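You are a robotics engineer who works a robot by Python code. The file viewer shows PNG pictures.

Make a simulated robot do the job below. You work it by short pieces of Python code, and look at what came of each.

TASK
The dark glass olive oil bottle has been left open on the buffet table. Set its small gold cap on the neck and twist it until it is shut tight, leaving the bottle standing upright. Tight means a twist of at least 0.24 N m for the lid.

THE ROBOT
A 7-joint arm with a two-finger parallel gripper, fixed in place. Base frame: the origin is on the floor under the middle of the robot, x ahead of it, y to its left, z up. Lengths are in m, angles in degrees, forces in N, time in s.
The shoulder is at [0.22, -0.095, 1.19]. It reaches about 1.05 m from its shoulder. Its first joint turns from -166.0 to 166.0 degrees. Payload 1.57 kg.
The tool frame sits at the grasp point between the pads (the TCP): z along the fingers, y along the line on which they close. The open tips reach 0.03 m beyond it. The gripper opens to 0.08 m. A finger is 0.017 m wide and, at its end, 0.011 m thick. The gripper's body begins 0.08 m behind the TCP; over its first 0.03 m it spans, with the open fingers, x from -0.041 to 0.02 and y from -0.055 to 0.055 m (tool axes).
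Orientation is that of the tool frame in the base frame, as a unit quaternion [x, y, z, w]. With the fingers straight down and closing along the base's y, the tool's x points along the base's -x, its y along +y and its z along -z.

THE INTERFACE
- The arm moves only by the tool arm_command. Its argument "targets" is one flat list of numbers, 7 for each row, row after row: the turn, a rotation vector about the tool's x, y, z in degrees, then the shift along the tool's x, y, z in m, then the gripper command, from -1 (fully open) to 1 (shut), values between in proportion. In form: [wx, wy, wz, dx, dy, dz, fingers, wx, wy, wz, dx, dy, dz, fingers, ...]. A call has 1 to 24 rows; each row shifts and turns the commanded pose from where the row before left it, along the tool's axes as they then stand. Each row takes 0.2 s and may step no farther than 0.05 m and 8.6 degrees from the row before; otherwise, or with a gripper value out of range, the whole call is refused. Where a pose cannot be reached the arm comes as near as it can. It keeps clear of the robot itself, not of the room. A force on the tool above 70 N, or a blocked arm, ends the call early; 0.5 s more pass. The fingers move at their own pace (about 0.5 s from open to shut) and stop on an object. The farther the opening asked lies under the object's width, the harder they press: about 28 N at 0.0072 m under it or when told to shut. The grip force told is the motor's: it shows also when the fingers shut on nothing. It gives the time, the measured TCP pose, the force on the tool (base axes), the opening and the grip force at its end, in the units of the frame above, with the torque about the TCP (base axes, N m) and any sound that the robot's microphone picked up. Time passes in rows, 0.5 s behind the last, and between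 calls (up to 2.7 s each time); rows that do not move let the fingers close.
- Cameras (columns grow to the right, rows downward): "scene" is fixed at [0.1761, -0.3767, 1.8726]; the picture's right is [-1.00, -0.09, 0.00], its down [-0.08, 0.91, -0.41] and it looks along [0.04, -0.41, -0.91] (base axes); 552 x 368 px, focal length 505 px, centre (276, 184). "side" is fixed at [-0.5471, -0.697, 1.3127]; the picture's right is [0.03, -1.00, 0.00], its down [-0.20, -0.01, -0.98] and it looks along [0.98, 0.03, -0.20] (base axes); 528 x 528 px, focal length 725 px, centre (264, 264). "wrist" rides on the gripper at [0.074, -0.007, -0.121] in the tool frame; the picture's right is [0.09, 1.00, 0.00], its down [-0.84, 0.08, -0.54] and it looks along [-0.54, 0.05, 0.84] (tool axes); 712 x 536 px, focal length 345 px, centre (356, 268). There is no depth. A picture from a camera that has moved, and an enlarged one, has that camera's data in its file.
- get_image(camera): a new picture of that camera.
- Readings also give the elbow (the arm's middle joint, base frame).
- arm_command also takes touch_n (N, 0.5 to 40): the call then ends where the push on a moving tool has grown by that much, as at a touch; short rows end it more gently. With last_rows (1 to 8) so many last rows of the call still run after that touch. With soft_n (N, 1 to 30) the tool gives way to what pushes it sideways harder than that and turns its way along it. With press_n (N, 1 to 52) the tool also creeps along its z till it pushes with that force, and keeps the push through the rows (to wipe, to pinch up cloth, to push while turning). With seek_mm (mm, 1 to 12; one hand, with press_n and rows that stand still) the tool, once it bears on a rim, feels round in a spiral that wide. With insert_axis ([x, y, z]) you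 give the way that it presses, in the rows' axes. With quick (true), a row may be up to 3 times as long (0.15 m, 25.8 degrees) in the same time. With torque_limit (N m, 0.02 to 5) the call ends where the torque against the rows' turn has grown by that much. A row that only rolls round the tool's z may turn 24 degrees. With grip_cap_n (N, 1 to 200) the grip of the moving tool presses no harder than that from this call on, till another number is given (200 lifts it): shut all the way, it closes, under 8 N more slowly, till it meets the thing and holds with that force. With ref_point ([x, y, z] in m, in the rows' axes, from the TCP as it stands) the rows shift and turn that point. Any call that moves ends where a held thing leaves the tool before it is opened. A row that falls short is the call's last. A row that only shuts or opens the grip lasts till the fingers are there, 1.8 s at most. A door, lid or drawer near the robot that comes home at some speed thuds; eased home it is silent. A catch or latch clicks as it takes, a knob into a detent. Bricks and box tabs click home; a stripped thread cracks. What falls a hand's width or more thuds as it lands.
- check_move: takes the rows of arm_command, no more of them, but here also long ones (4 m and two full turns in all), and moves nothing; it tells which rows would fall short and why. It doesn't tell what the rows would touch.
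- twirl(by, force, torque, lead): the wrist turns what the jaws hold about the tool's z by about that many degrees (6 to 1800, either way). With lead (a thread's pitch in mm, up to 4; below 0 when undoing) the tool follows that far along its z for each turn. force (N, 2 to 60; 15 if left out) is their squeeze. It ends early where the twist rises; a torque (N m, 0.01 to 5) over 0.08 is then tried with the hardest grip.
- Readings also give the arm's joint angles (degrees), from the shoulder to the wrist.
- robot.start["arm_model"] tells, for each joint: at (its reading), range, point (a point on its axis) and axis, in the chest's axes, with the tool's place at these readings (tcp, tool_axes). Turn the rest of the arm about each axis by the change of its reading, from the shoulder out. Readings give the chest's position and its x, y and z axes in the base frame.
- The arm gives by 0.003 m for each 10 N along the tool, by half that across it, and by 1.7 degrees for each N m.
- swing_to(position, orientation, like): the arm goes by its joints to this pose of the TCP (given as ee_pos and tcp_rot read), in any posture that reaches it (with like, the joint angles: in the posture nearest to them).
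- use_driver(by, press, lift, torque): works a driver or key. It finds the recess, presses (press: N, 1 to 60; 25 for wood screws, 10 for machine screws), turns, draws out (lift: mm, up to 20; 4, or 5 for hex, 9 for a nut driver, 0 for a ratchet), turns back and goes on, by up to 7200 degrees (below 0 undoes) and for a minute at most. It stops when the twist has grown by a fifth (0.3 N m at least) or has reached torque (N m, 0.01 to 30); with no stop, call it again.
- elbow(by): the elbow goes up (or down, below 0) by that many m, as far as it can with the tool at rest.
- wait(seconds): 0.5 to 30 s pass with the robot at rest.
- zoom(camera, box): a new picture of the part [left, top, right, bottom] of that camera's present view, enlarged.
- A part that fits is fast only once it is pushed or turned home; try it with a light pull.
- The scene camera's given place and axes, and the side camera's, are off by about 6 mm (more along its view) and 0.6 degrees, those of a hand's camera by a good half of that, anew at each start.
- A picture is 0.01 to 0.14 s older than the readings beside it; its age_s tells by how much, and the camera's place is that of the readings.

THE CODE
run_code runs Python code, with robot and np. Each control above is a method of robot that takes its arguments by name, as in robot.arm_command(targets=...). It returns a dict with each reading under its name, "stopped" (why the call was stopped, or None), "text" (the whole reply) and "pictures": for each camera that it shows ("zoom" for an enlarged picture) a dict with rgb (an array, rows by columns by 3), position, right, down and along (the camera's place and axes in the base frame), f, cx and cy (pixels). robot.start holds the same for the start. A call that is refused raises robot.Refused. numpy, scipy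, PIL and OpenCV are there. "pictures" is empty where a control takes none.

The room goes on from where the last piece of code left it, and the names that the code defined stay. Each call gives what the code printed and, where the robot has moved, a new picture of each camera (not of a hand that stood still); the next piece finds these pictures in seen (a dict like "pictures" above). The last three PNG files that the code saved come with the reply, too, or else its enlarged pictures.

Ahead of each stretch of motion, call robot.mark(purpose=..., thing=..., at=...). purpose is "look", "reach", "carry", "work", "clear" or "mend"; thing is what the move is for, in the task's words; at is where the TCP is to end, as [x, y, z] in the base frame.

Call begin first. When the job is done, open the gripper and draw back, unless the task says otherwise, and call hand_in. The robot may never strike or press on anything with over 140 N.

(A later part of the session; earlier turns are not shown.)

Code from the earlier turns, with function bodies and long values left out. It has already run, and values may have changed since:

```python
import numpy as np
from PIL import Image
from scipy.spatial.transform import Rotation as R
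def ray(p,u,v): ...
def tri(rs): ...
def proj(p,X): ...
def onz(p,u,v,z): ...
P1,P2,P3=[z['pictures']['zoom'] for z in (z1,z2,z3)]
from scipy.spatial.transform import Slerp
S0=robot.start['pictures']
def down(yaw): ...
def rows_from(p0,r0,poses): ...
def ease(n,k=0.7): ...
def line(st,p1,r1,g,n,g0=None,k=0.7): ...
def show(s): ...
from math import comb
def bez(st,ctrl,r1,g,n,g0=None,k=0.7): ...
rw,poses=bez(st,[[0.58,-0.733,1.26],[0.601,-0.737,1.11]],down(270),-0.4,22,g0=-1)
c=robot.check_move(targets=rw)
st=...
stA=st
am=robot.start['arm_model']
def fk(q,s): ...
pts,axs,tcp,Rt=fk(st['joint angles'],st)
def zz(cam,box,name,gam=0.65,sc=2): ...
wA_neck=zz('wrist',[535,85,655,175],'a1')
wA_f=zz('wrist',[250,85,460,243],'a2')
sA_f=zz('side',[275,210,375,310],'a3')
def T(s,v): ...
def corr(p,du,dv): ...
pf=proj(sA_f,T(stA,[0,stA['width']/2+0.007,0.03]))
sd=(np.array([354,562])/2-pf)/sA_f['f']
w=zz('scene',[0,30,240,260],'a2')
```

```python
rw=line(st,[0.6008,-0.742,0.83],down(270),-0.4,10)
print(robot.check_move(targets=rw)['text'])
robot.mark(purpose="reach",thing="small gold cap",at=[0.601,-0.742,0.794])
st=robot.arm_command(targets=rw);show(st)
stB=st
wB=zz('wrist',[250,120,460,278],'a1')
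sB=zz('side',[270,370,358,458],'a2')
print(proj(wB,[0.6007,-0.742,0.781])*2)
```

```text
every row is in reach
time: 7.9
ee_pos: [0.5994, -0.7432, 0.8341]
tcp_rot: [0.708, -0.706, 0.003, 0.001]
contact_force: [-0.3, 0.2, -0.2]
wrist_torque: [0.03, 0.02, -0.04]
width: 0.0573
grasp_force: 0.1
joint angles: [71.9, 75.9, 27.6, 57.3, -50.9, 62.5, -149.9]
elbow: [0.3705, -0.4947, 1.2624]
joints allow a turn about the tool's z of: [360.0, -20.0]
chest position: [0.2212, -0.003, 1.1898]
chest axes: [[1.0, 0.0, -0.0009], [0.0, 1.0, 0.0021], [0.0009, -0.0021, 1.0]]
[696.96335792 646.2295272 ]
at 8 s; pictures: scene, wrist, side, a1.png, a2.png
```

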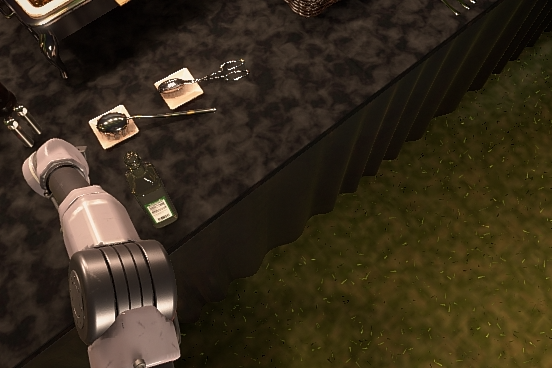

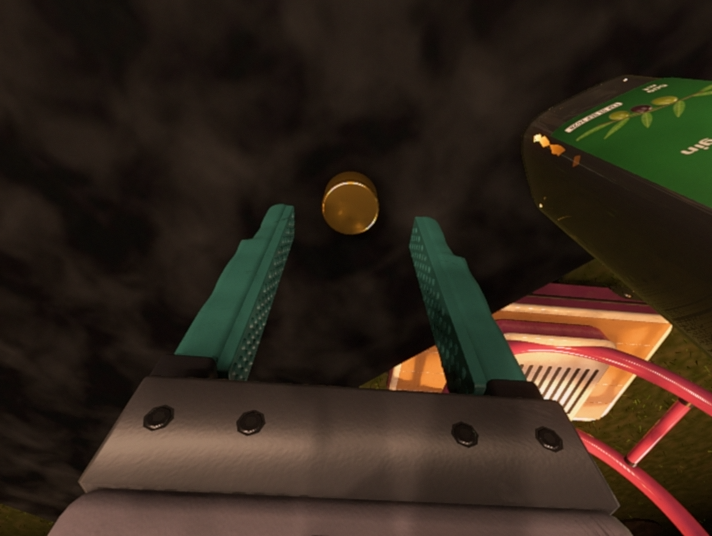

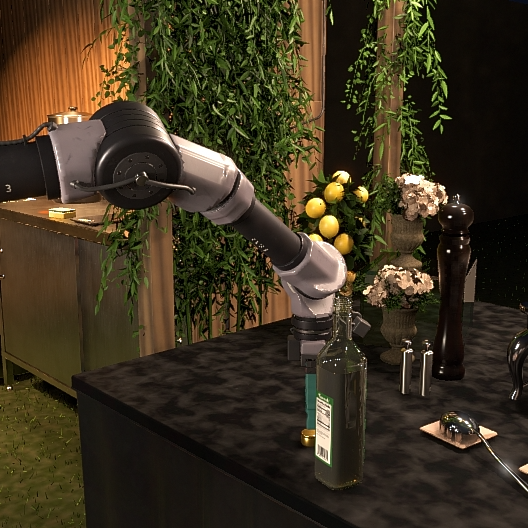

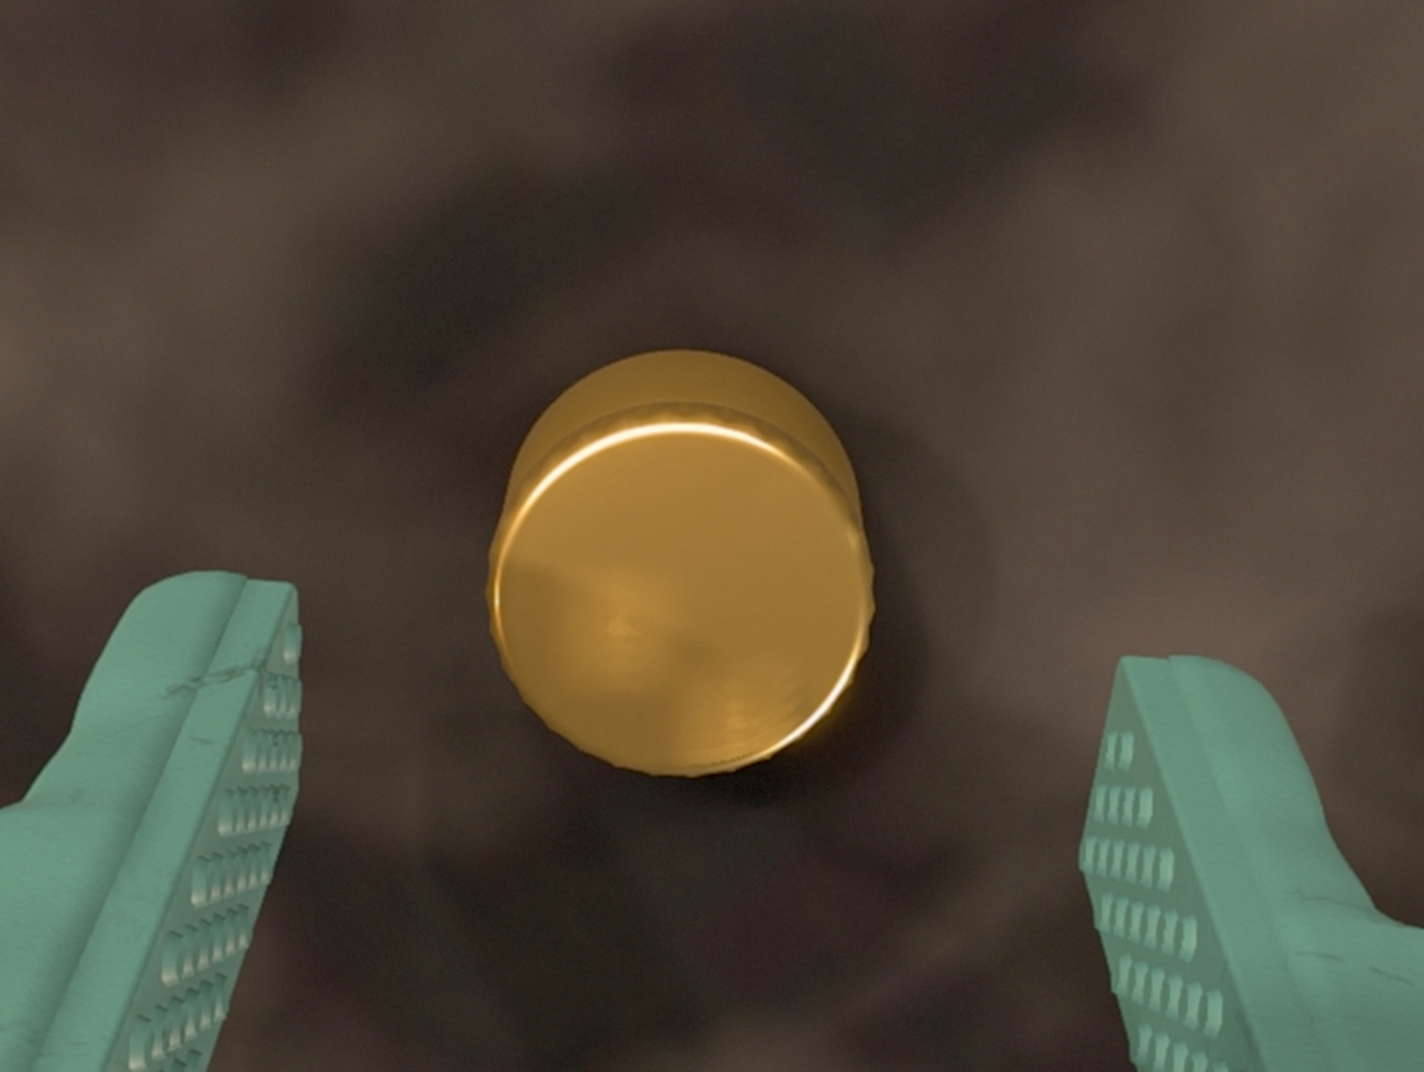

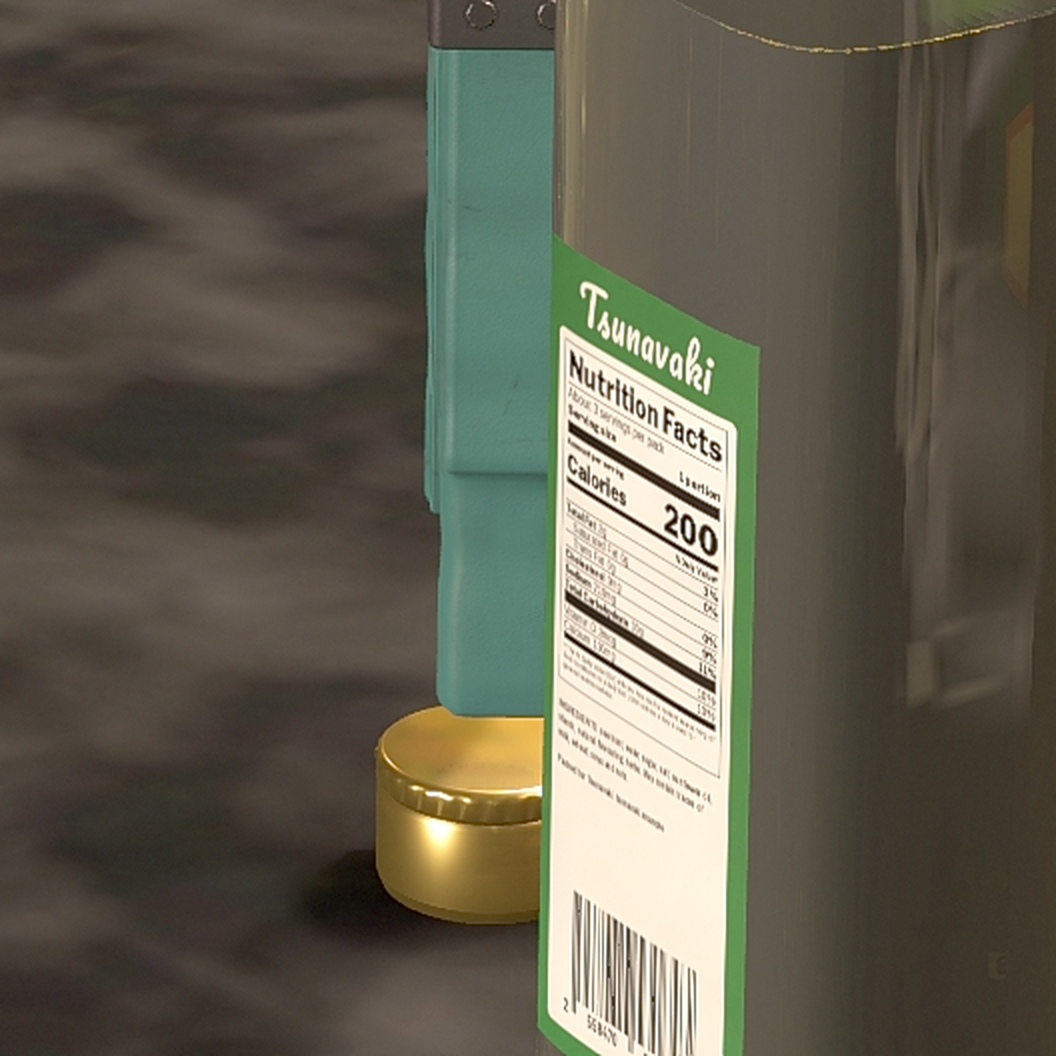

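```python
pf=proj(sB,T(stB,[0,stB['width']/2+0.007,0.03]))
sdB=(np.array([500,716])/2-pf)/sB['f'];print(sdB)
c,e=tri([ray(wB,680/2,600/2),ray(corr(sB,*sdB),490/2,750/2)]);print(c,e)
print(tri([ray(wB,680/2,600/2),ray(wA_f,714/2,174/2)]))
d=(c-wB['position'])@wB['along'];print('dia',386/2/wB['f']*d, 176/2/wA_f['f']*((c-wA_f['position'])@wA_f['along']))
print('tool',R.from_quat(st['tcp_rot']).inv().apply(c-st['ee_pos']))
for h in (0,0.018,0.02,0.022): print(h,proj(corr(sB,*sdB),c+[-0.0157,0,-h])*2,proj(wB,c+[0,-0.0157,-h])*2)
print(fk(stB['joint angles'],stB)[2:])
print(fk(stA['joint angles'],stA)[2:])
```

```text
[-0.004752  -0.0018768]
[ 0.60255224 -0.744597    0.78052387] [np.float64(0.0009233311593386155), np.float64(0.000923331159338798)]
(array([ 0.60127373, -0.73924593,  0.76543662]), [np.float64(0.0007828752836267237), np.float64(0.0007828752836266479)])
dia 0.03052733694256359 0.031031173303997493
tool [ 0.00110254 -0.00299713  0.0535919 ]
0 [499.85065928 802.38156569] [694.10527047 418.30145402]
0.018 [498.01802759 921.93141057] [696.34269206 346.42247869]
0.02 [497.81507779 935.17063218] [696.56965074 339.13124798]
0.022 [497.61226269 948.40106708] [696.79269164 331.96587875]
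(array([ 0.59922062, -0.74230249,  0.83485205]), array([[ 0.0019189 , -0.99999714,  0.00261642],
       [-0.99998881, -0.00193041, -0.00481941],
       [ 0.00482443, -0.00260714, -0.99998965]]))
(array([ 0.60195248, -0.73219289,  1.11388674]), array([[ 5.31918399e-04, -9.99991406e-01, -4.65992319e-03],
       [-1.00000190e+00, -5.32185320e-04,  2.70241638e-04],
       [-2.72714439e-04,  4.65978735e-03, -9.99993591e-01]]))
at 8 s; pictures: none, as the robot has not moved
```

```python
g=robot.get_image(camera='wrist');print(g.keys(),g['text'])
print(g['pictures']['wrist']['position'],wB['position'],g['pictures']['wrist']['along'],wB['along'], st['pictures'].keys())
print(st['pictures']['wrist']['position'] if 'wrist' in st['pictures'] else None, T(st,[0.074,-0.007,-0.121]))
print(wA_f['position'],T(stA,[0.074,-0.007,-0.121]))
wB2=zz('wrist',[250,120,460,278],'a1')
sB2=zz('side',[270,370,358,458],'a2')
```

```text
dict_keys(['stopped', 'text', 'taken', 'pictures']) taken
[ 0.6059 -0.8181  0.9533] [ 0.6059 -0.8181  0.9533] [-0.0494  0.5359 -0.8429] [-0.0494  0.5359 -0.8429] dict_keys([])
None [ 0.60626543 -0.81649457  0.95553629]
[ 0.6087 -0.8082  1.2312] [ 0.60981315 -0.80787105  1.23146442]
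at 8 s; pictures: a1.png, a2.png
```

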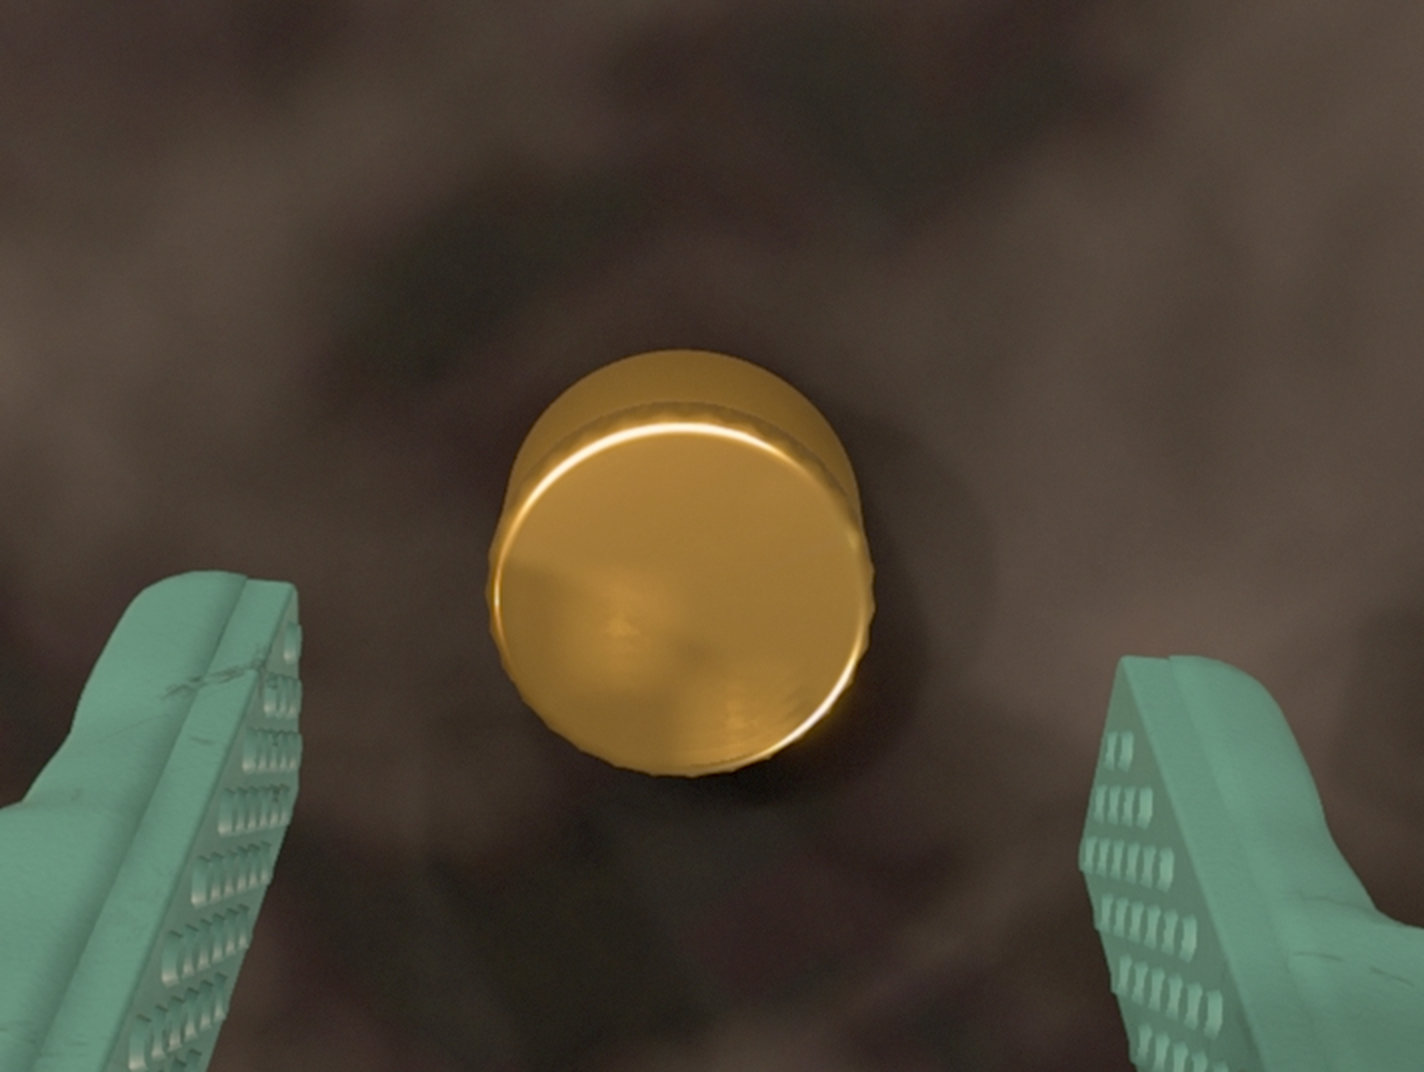

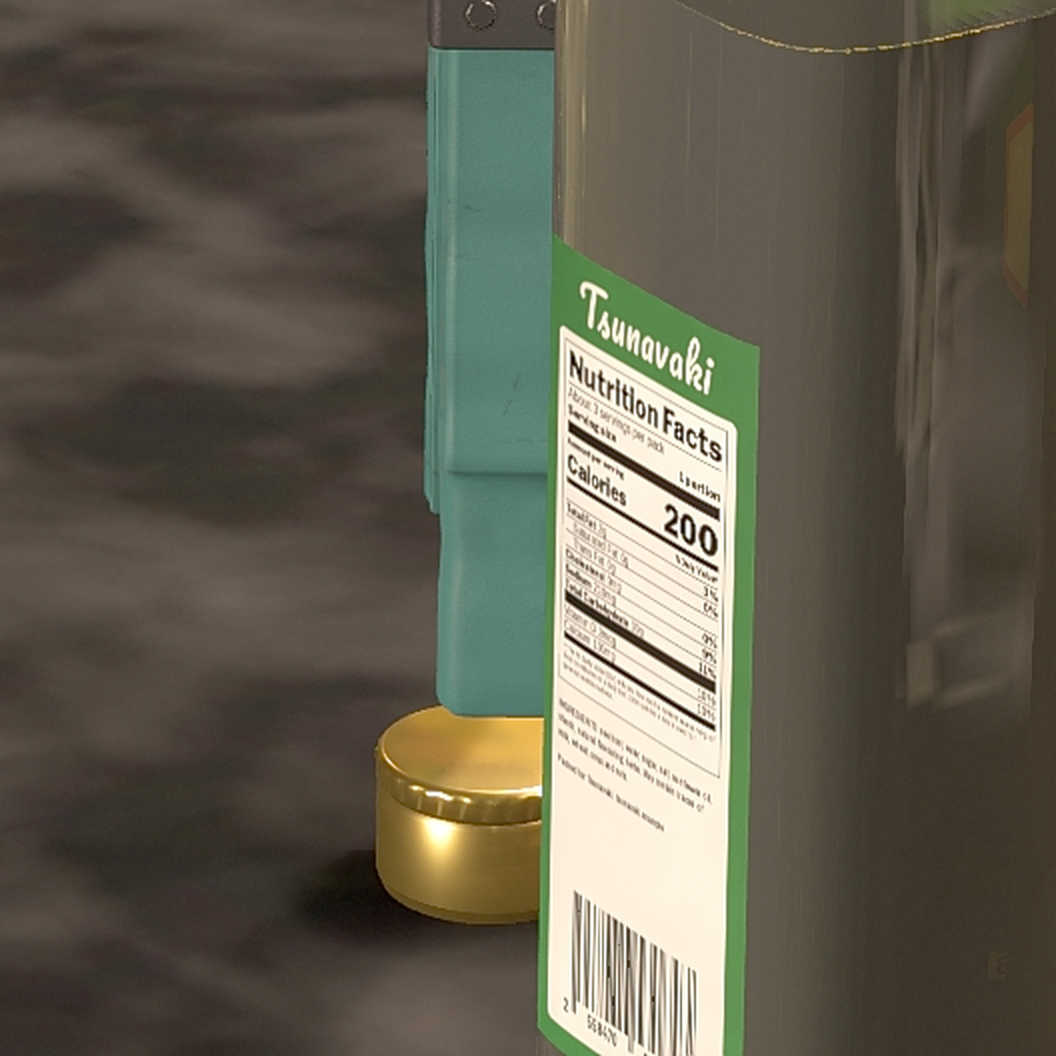

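```python
def camR(p): return R.from_matrix(np.c_[p['right'],p['down'],p['along']])
r0=R.from_quat(robot.start['tcp_rot']);Rtc=r0.inv()*camR(S0['wrist']);ptc=r0.inv().apply(S0['wrist']['position']-np.array(robot.start['ee_pos']));print(ptc)
def pose_of(p):
    r=camR(p)*Rtc.inv();return dict(ee_pos=p['position']-r.apply(ptc),tcp_rot=r.as_quat())
def now(): return pose_of(robot.get_image(camera='wrist')['pictures']['wrist'])
nA=pose_of(wA_f);nB=pose_of(wB);print(nA,nB)
sdA=(np.array([354,562])/2-proj(sA_f,T(nA,[0,0.0573/2+0.007,0.03])))/sA_f['f']
sdB=(np.array([500,716])/2-proj(sB,T(nB,[0,0.0573/2+0.007,0.03])))/sB['f'];print(sdA,sdB)
for sy,o in((-1,(295,821)),(1,(1122,893))):
    print(proj(wA_f,T(nA,[0.0085,sy*0.0573/2,0.03]))*2,o)
c,e=tri([ray(wB,680/2,600/2),ray(corr(sB,*sdB),487/2,750/2)]);print(c,e)
print('tool',R.from_quat(nB['tcp_rot']).inv().apply(c-nB['ee_pos']), R.from_quat(nB['tcp_rot']).apply([0,0,1]))
print('neck',tri([ray(wA_neck,812/2,567/2),ray(corr(P2,*sdA),281,97)]))
```

```text
[ 0.07448449 -0.00770617 -0.12141551]
{'ee_pos': array([ 0.60024817, -0.73343291,  1.11000801]), 'tcp_rot': array([-0.70684931,  0.70735557,  0.00313583, -0.00152222])} {'ee_pos': array([ 0.59835589, -0.74414484,  0.8315512 ]), 'tcp_rot': array([-0.70685655,  0.70735336, -0.00187447, -0.00123521])}
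[-0.00358921 -0.00374755] [-0.00541352 -0.00423043]
[328.65798142 828.5566609 ] (295, 821)
[1146.53873482  900.88519951] (1122, 893)
[ 0.60234112 -0.744313    0.7778839 ] [np.float64(0.00014611394729547407), np.float64(0.00014611394729569272)]
tool [-7.06435596e-05 -3.93674271e-03  5.36710919e-02] [ 9.02509540e-04 -4.39806062e-03 -9.99989921e-01]
neck (array([ 0.47828194, -0.78194768,  1.0462532 ]), [np.float64(0.0003641946791747435), np.float64(0.00036419467917481055)])
at 8 s; pictures: none, as the robot has not moved
```

```python
robot.mark(purpose="reach",thing="small gold cap",at=[0.600,-0.744,0.793])
D=np.array([-0.0003,-0.0018,0.039])
rw=[]
for f in (0.27,0.38,0.25,0.10): rw+=[0,0,0,*(D*f),-0.4]
rw+=[0,0,0,0,0,0,-0.4]+[0,0,0,0,0,0,1]*2
st=robot.arm_command(targets=[float(v) for v in rw]);show(st)
wC=zz('wrist',[280,180,420,285],'a1')
sC=zz('side',[270,380,358,468],'a2')
nC=pose_of(wC);print(nC)
```

```text
time: 10.3
ee_pos: [0.5994, -0.7428, 0.7926]
tcp_rot: [0.707, -0.707, 0.001, 0.0]
contact_force: [0.0, 0.6, -0.9]
mean force: [0.27, 0.03, -0.11]
wrist_torque: [0.04, -0.01, 0.0]
width: 0.0317
grasp_force: 28.0
joint angles: [71.0, 80.1, 26.9, 54.0, -50.8, 61.1, -150.0]
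elbow: [0.378, -0.4969, 1.2261]
joints allow a turn about the tool's z of: [360.0, -20.0]
chest position: [0.2212, -0.003, 1.1898]
chest axes: [[1.0, 0.0, -0.0009], [0.0, 1.0, 0.0021], [0.0009, -0.0021, 1.0]]
{'ee_pos': array([ 0.59877071, -0.74342347,  0.7904198 ]), 'tcp_rot': array([-7.07483525e-01,  7.06729680e-01, -4.54031235e-04, -1.26667388e-04])}
at 10 s; pictures: scene, wrist, side, a1.png, a2.png
```

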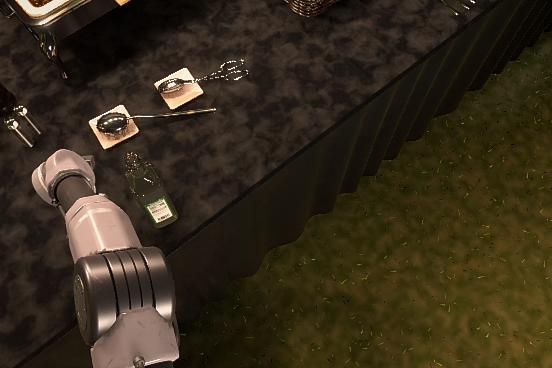

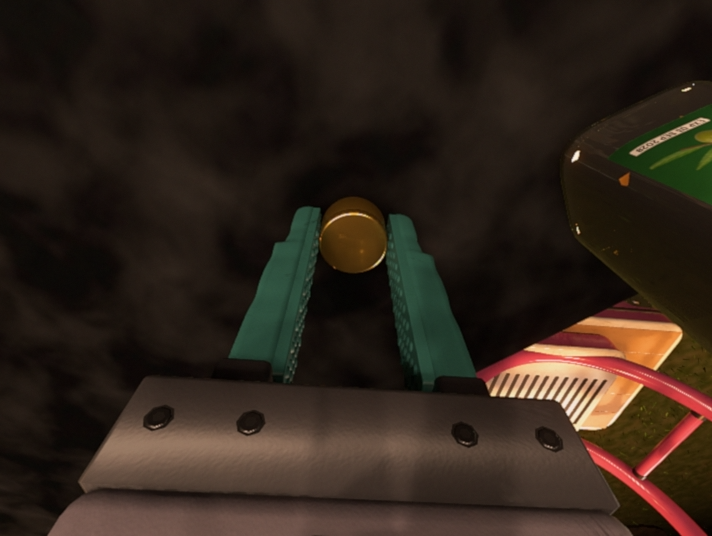

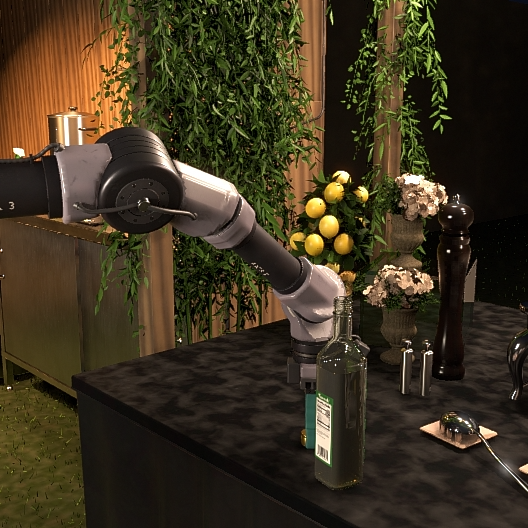

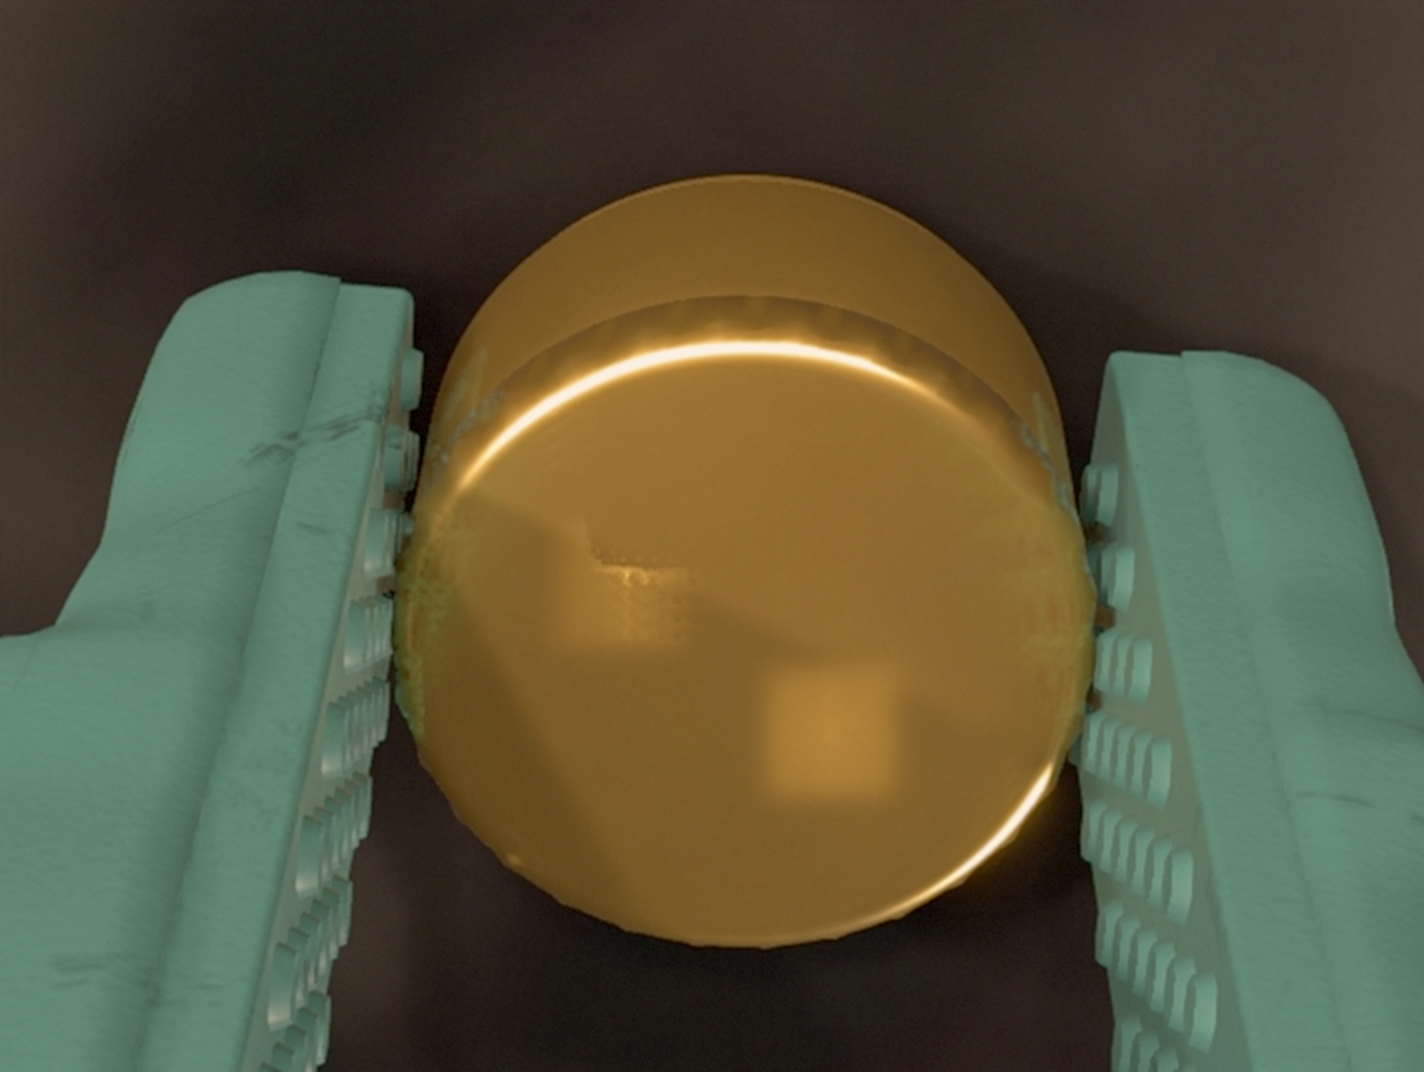

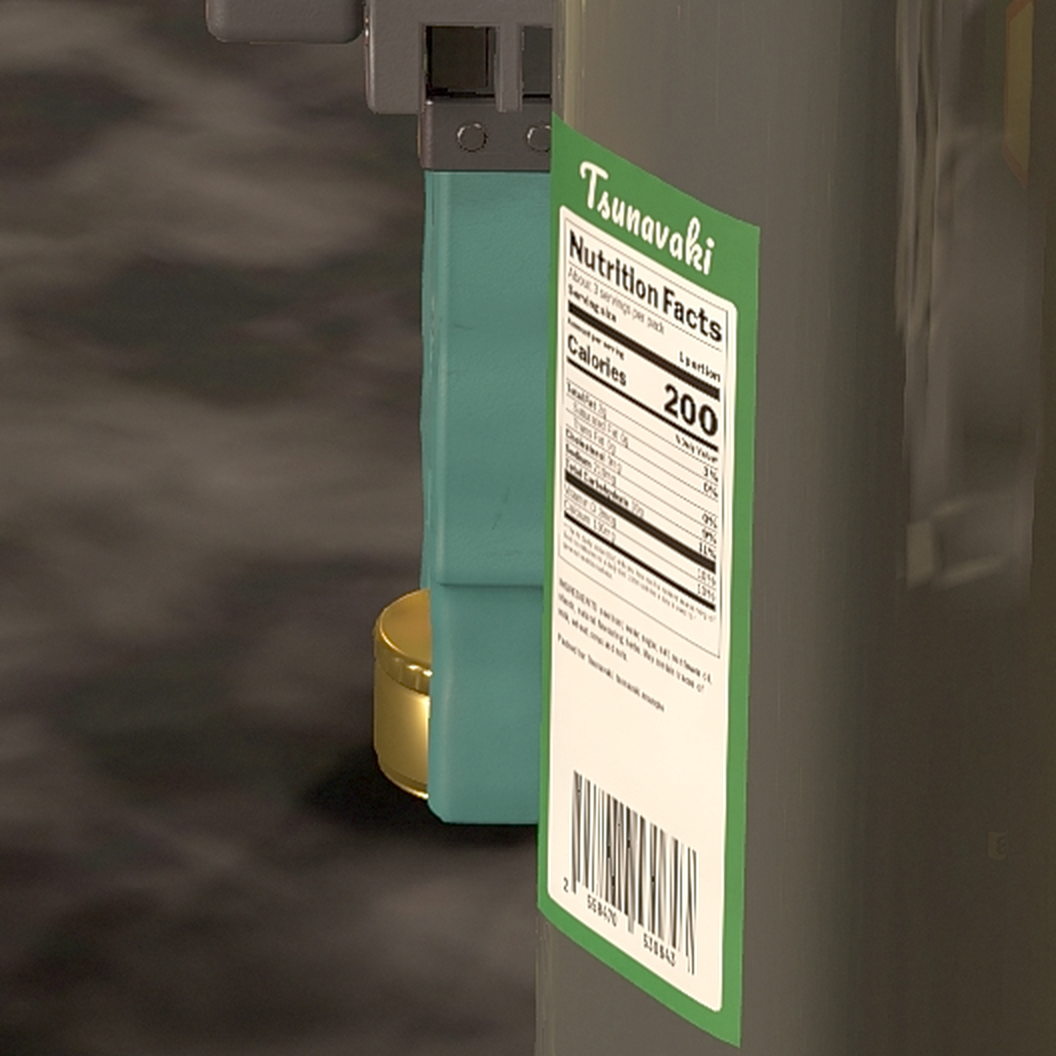

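```python
neck=np.array([0.478,-0.782,1.0468])
rw,poses=bez(st,[[0.603,-0.742,1.10],[0.60,-0.745,1.18],[0.49,-0.778,1.16],[neck[0],neck[1],1.103]],down(268),1,15)
print(np.round([p[0] for p in poses],3))
rw+=[0,0,0,0,0,0,1]
c=robot.check_move(targets=rw);print(c['text'])
clear=min(np.hypot(*(p[0]-neck)[:2]) for p in poses if p[0][2]<1.095);print(clear)
if 'every row' in c['text'] and clear>0.075:
    robot.mark(purpose="carry",thing="small gold cap",at=[0.478,-0.782,1.07])
    st=robot.arm_command(targets=rw);show(st)
    wD=zz('wrist',[280,165,420,270],'a1')
    sD=zz('side',[299,245,387,333],'a2')
    nD=pose_of(wD);print(nD)
```

```text
[[ 0.6   -0.743  0.806]
 [ 0.6   -0.743  0.826]
 [ 0.6   -0.743  0.853]
 [ 0.6   -0.743  0.885]
 [ 0.6   -0.743  0.921]
 [ 0.599 -0.743  0.96 ]
 [ 0.597 -0.744  1.   ]
 [ 0.593 -0.745  1.041]
 [ 0.586 -0.748  1.08 ]
 [ 0.572 -0.753  1.116]
 [ 0.548 -0.76   1.14 ]
 [ 0.518 -0.77   1.143]
 [ 0.495 -0.777  1.131]
 [ 0.483 -0.781  1.115]
 [ 0.478 -0.782  1.103]]
every row is in reach
0.11324730972241735
time: 14.0
ee_pos: [0.4798, -0.7812, 1.103]
tcp_rot: [-0.695, 0.719, 0.0, 0.002]
contact_force: [0.2, -0.6, -0.5]
wrist_torque: [-0.03, -0.01, -0.02]
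width: 0.0317
grasp_force: 27.8
joint angles: [83.3, 52.8, 29.2, 62.0, -48.3, 83.7, -168.4]
elbow: [0.2838, -0.4591, 1.4222]
joints allow a turn about the tool's z of: [360.0, -10.0]
chest position: [0.2211, -0.003, 1.1899]
chest axes: [[1.0, -0.0001, -0.0008], [0.0001, 1.0, 0.0021], [0.0008, -0.0021, 1.0]]
{'ee_pos': array([ 0.4783508 , -0.78206112,  1.10301645]), 'tcp_rot': array([-6.94117588e-01,  7.19860814e-01,  2.60055917e-04,  1.05549676e-03])}
at 14 s; pictures: scene, wrist, side, a1.png, a2.png
```

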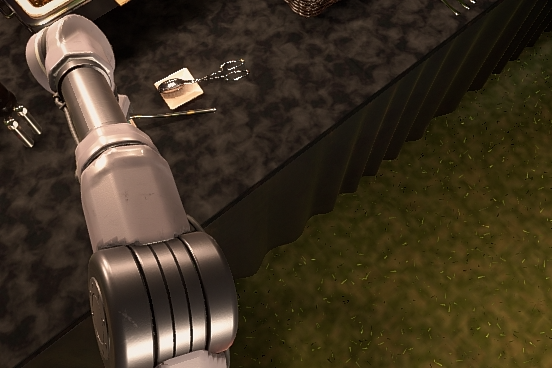

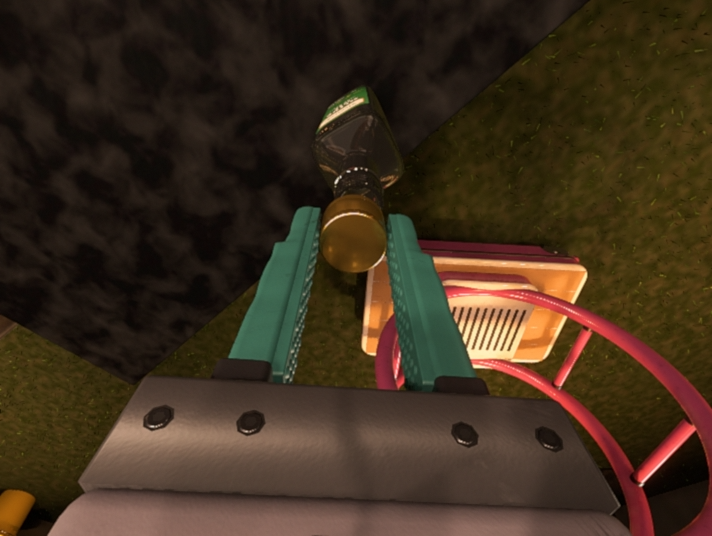

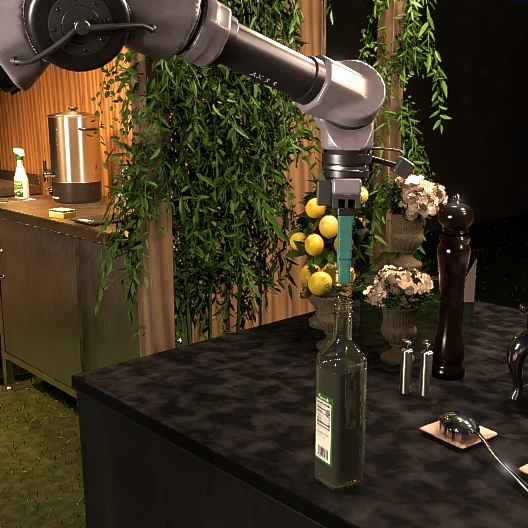

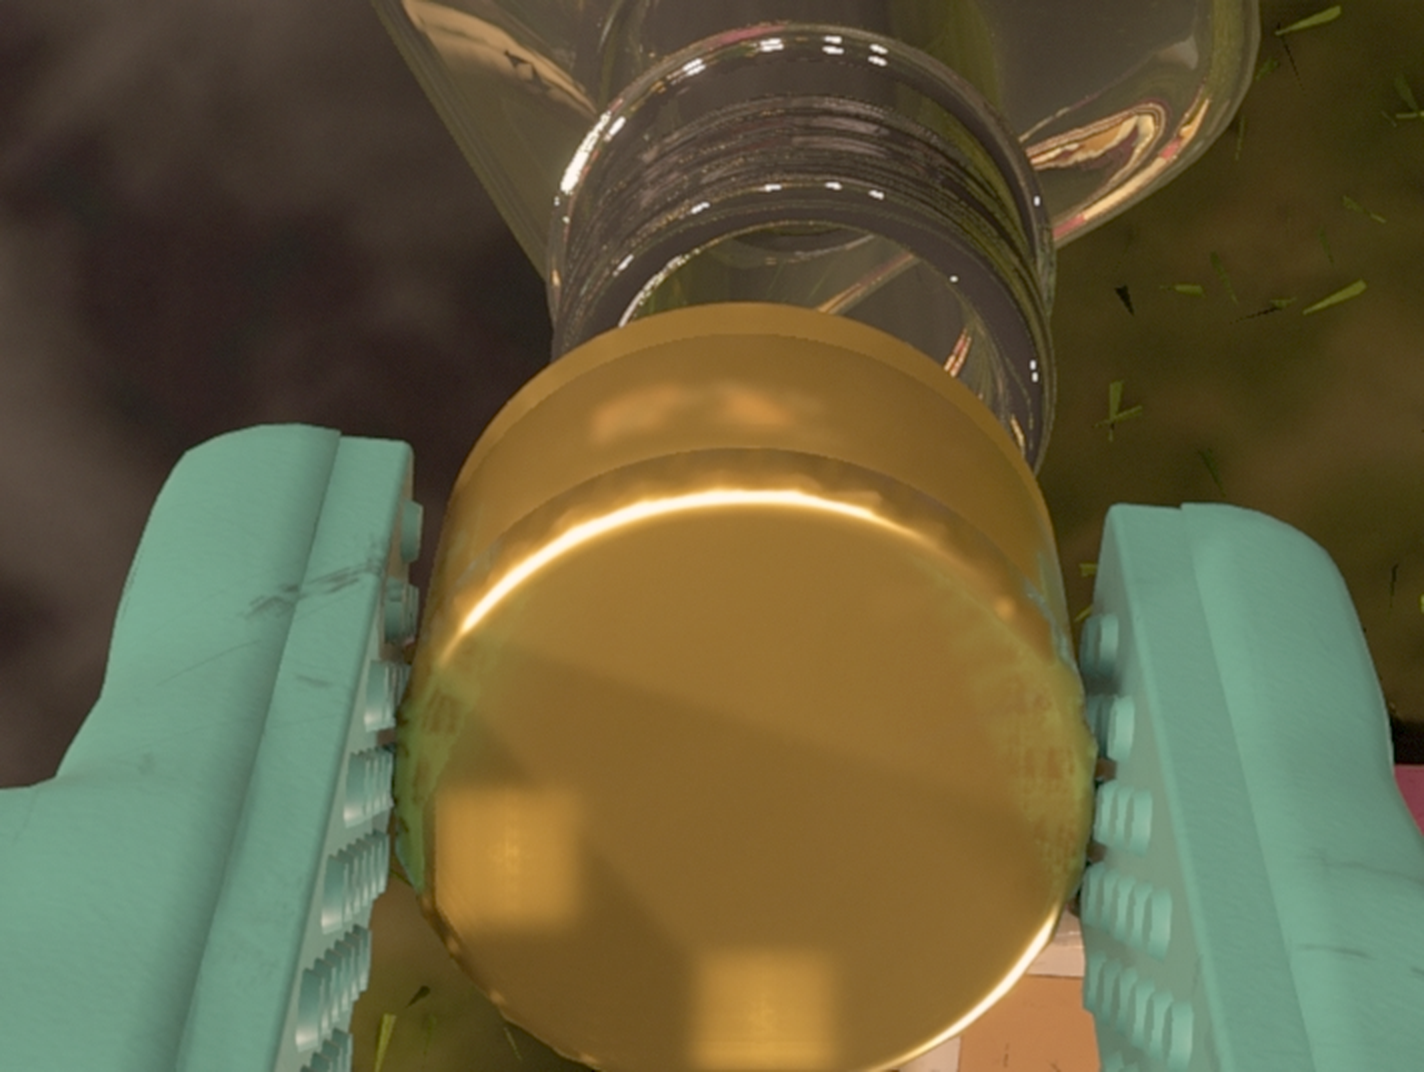

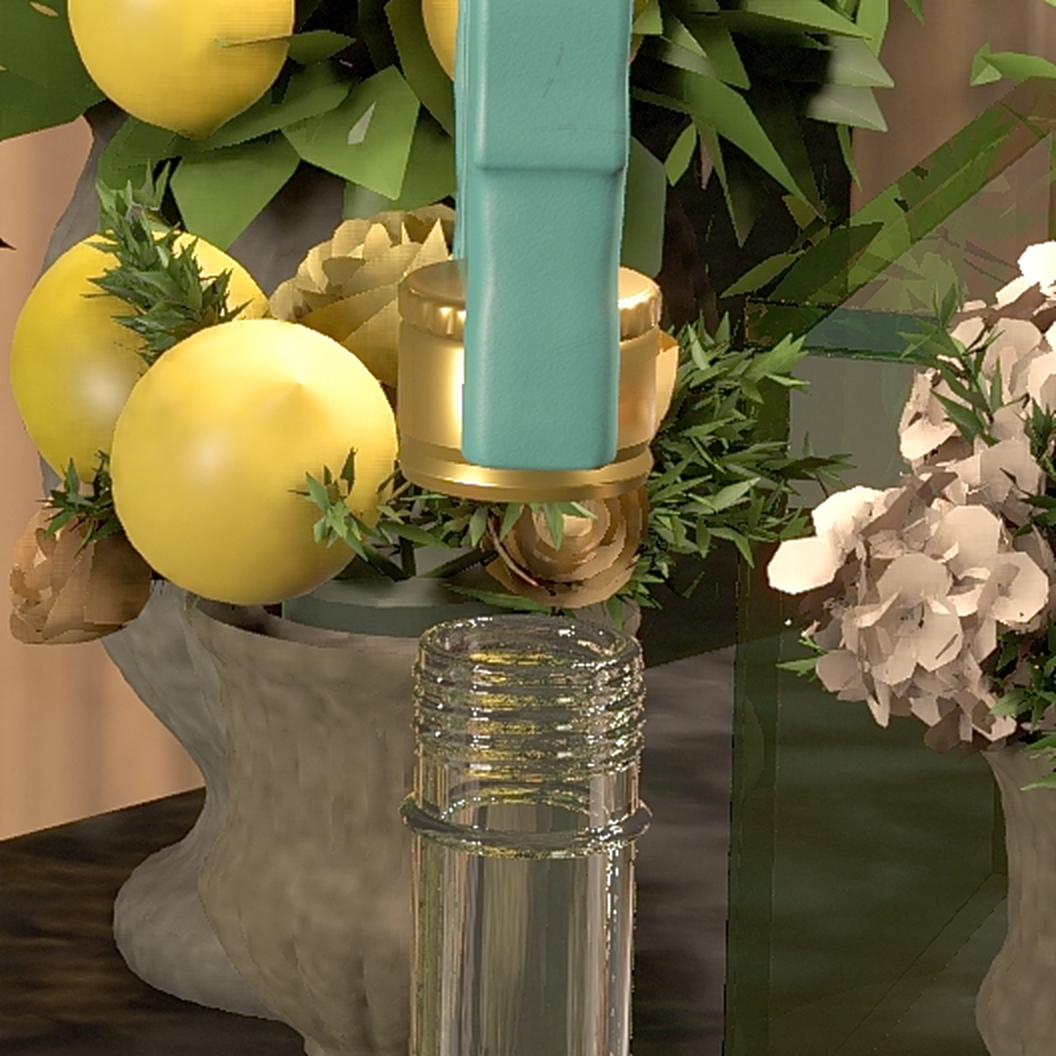

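```python
sDc=corr(sD,*sdA)
ct,e1=tri([ray(wD,745/2,795/2),ray(sDc,530.5/2,293/2)])
nt,e2=tri([ray(wD,802/2,412/2),ray(sDc,529.5/2,645/2)])
rg,e3=tri([ray(wD,801/2,268/2),ray(sDc,526/2,824/2)])
print(ct,e1,nt,e2,rg,e3)
rD=R.from_quat(nD['tcp_rot'])
print(rD.inv().apply(ct-nD['ee_pos']),rD.inv().apply(nt-ct),rD.inv().apply(rg-ct),rD.apply([0,0,1]))
lab0=zz('side',[296,405,384,493],'a1')
```

```text
[ 0.48050779 -0.78151162  1.08846321] [np.float64(0.0008514734999033662), np.float64(0.0008514734999031385)] [ 0.47776864 -0.78202101  1.04558158] [np.float64(0.0006577256027412669), np.float64(0.0006577256027412833)] [ 0.47768873 -0.78199068  1.02319782] [np.float64(0.0005306038720516813), np.float64(0.0005306038720515628)]
[-0.00060027 -0.00211969  0.01455672] [0.00068939 0.00276557 0.04287741] [0.00070409 0.00287095 0.06526109] [ 0.0011586   0.00183969 -0.99999764]
at 14 s; pictures: a1.png
```

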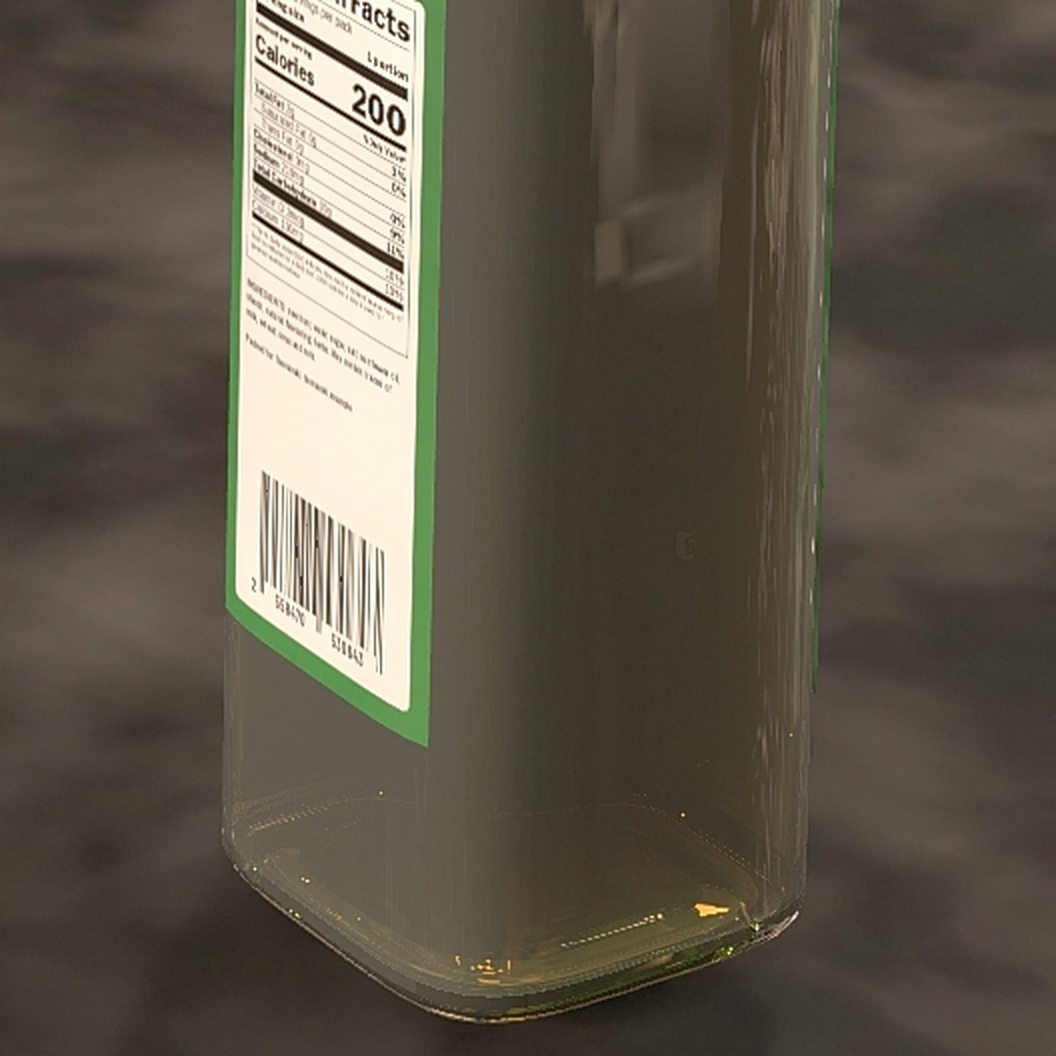

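```python
robot.mark(purpose="carry",thing="small gold cap",at=[0.476,-0.782,1.07])
D=np.array([0.0007,0.0028,0.016]);rw=[]
for f in (0.4,0.4,0.2,0): rw+=[0,0,0,*(D*f),1]
st=robot.arm_command(targets=[float(v) for v in rw]);show(st)
wE=zz('wrist',[280,165,420,270],'a1')
sE=zz('side',[299,245,387,333],'a2')
nE=pose_of(wE);print(nE)
```

```text
time: 14.9
ee_pos: [0.4768, -0.7826, 1.0875]
tcp_rot: [-0.695, 0.719, 0.0, 0.002]
contact_force: [-1.0, 0.4, -0.7]
wrist_torque: [0.02, 0.02, -0.03]
width: 0.0317
grasp_force: 28.0
joint angles: [83.7, 53.6, 29.1, 63.0, -48.0, 81.6, -167.5]
elbow: [0.2787, -0.4626, 1.4193]
joints allow a turn about the tool's z of: [360.0, -10.0]
chest position: [0.2211, -0.003, 1.1899]
chest axes: [[1.0, 0.0, -0.0008], [0.0, 1.0, 0.0021], [0.0008, -0.0021, 1.0]]
{'ee_pos': array([ 0.47481608, -0.78352837,  1.08689598]), 'tcp_rot': array([-6.94146439e-01,  7.19831786e-01,  4.50890807e-04,  1.64861711e-03])}
at 15 s; pictures: scene, wrist, side, a1.png, a2.png
```

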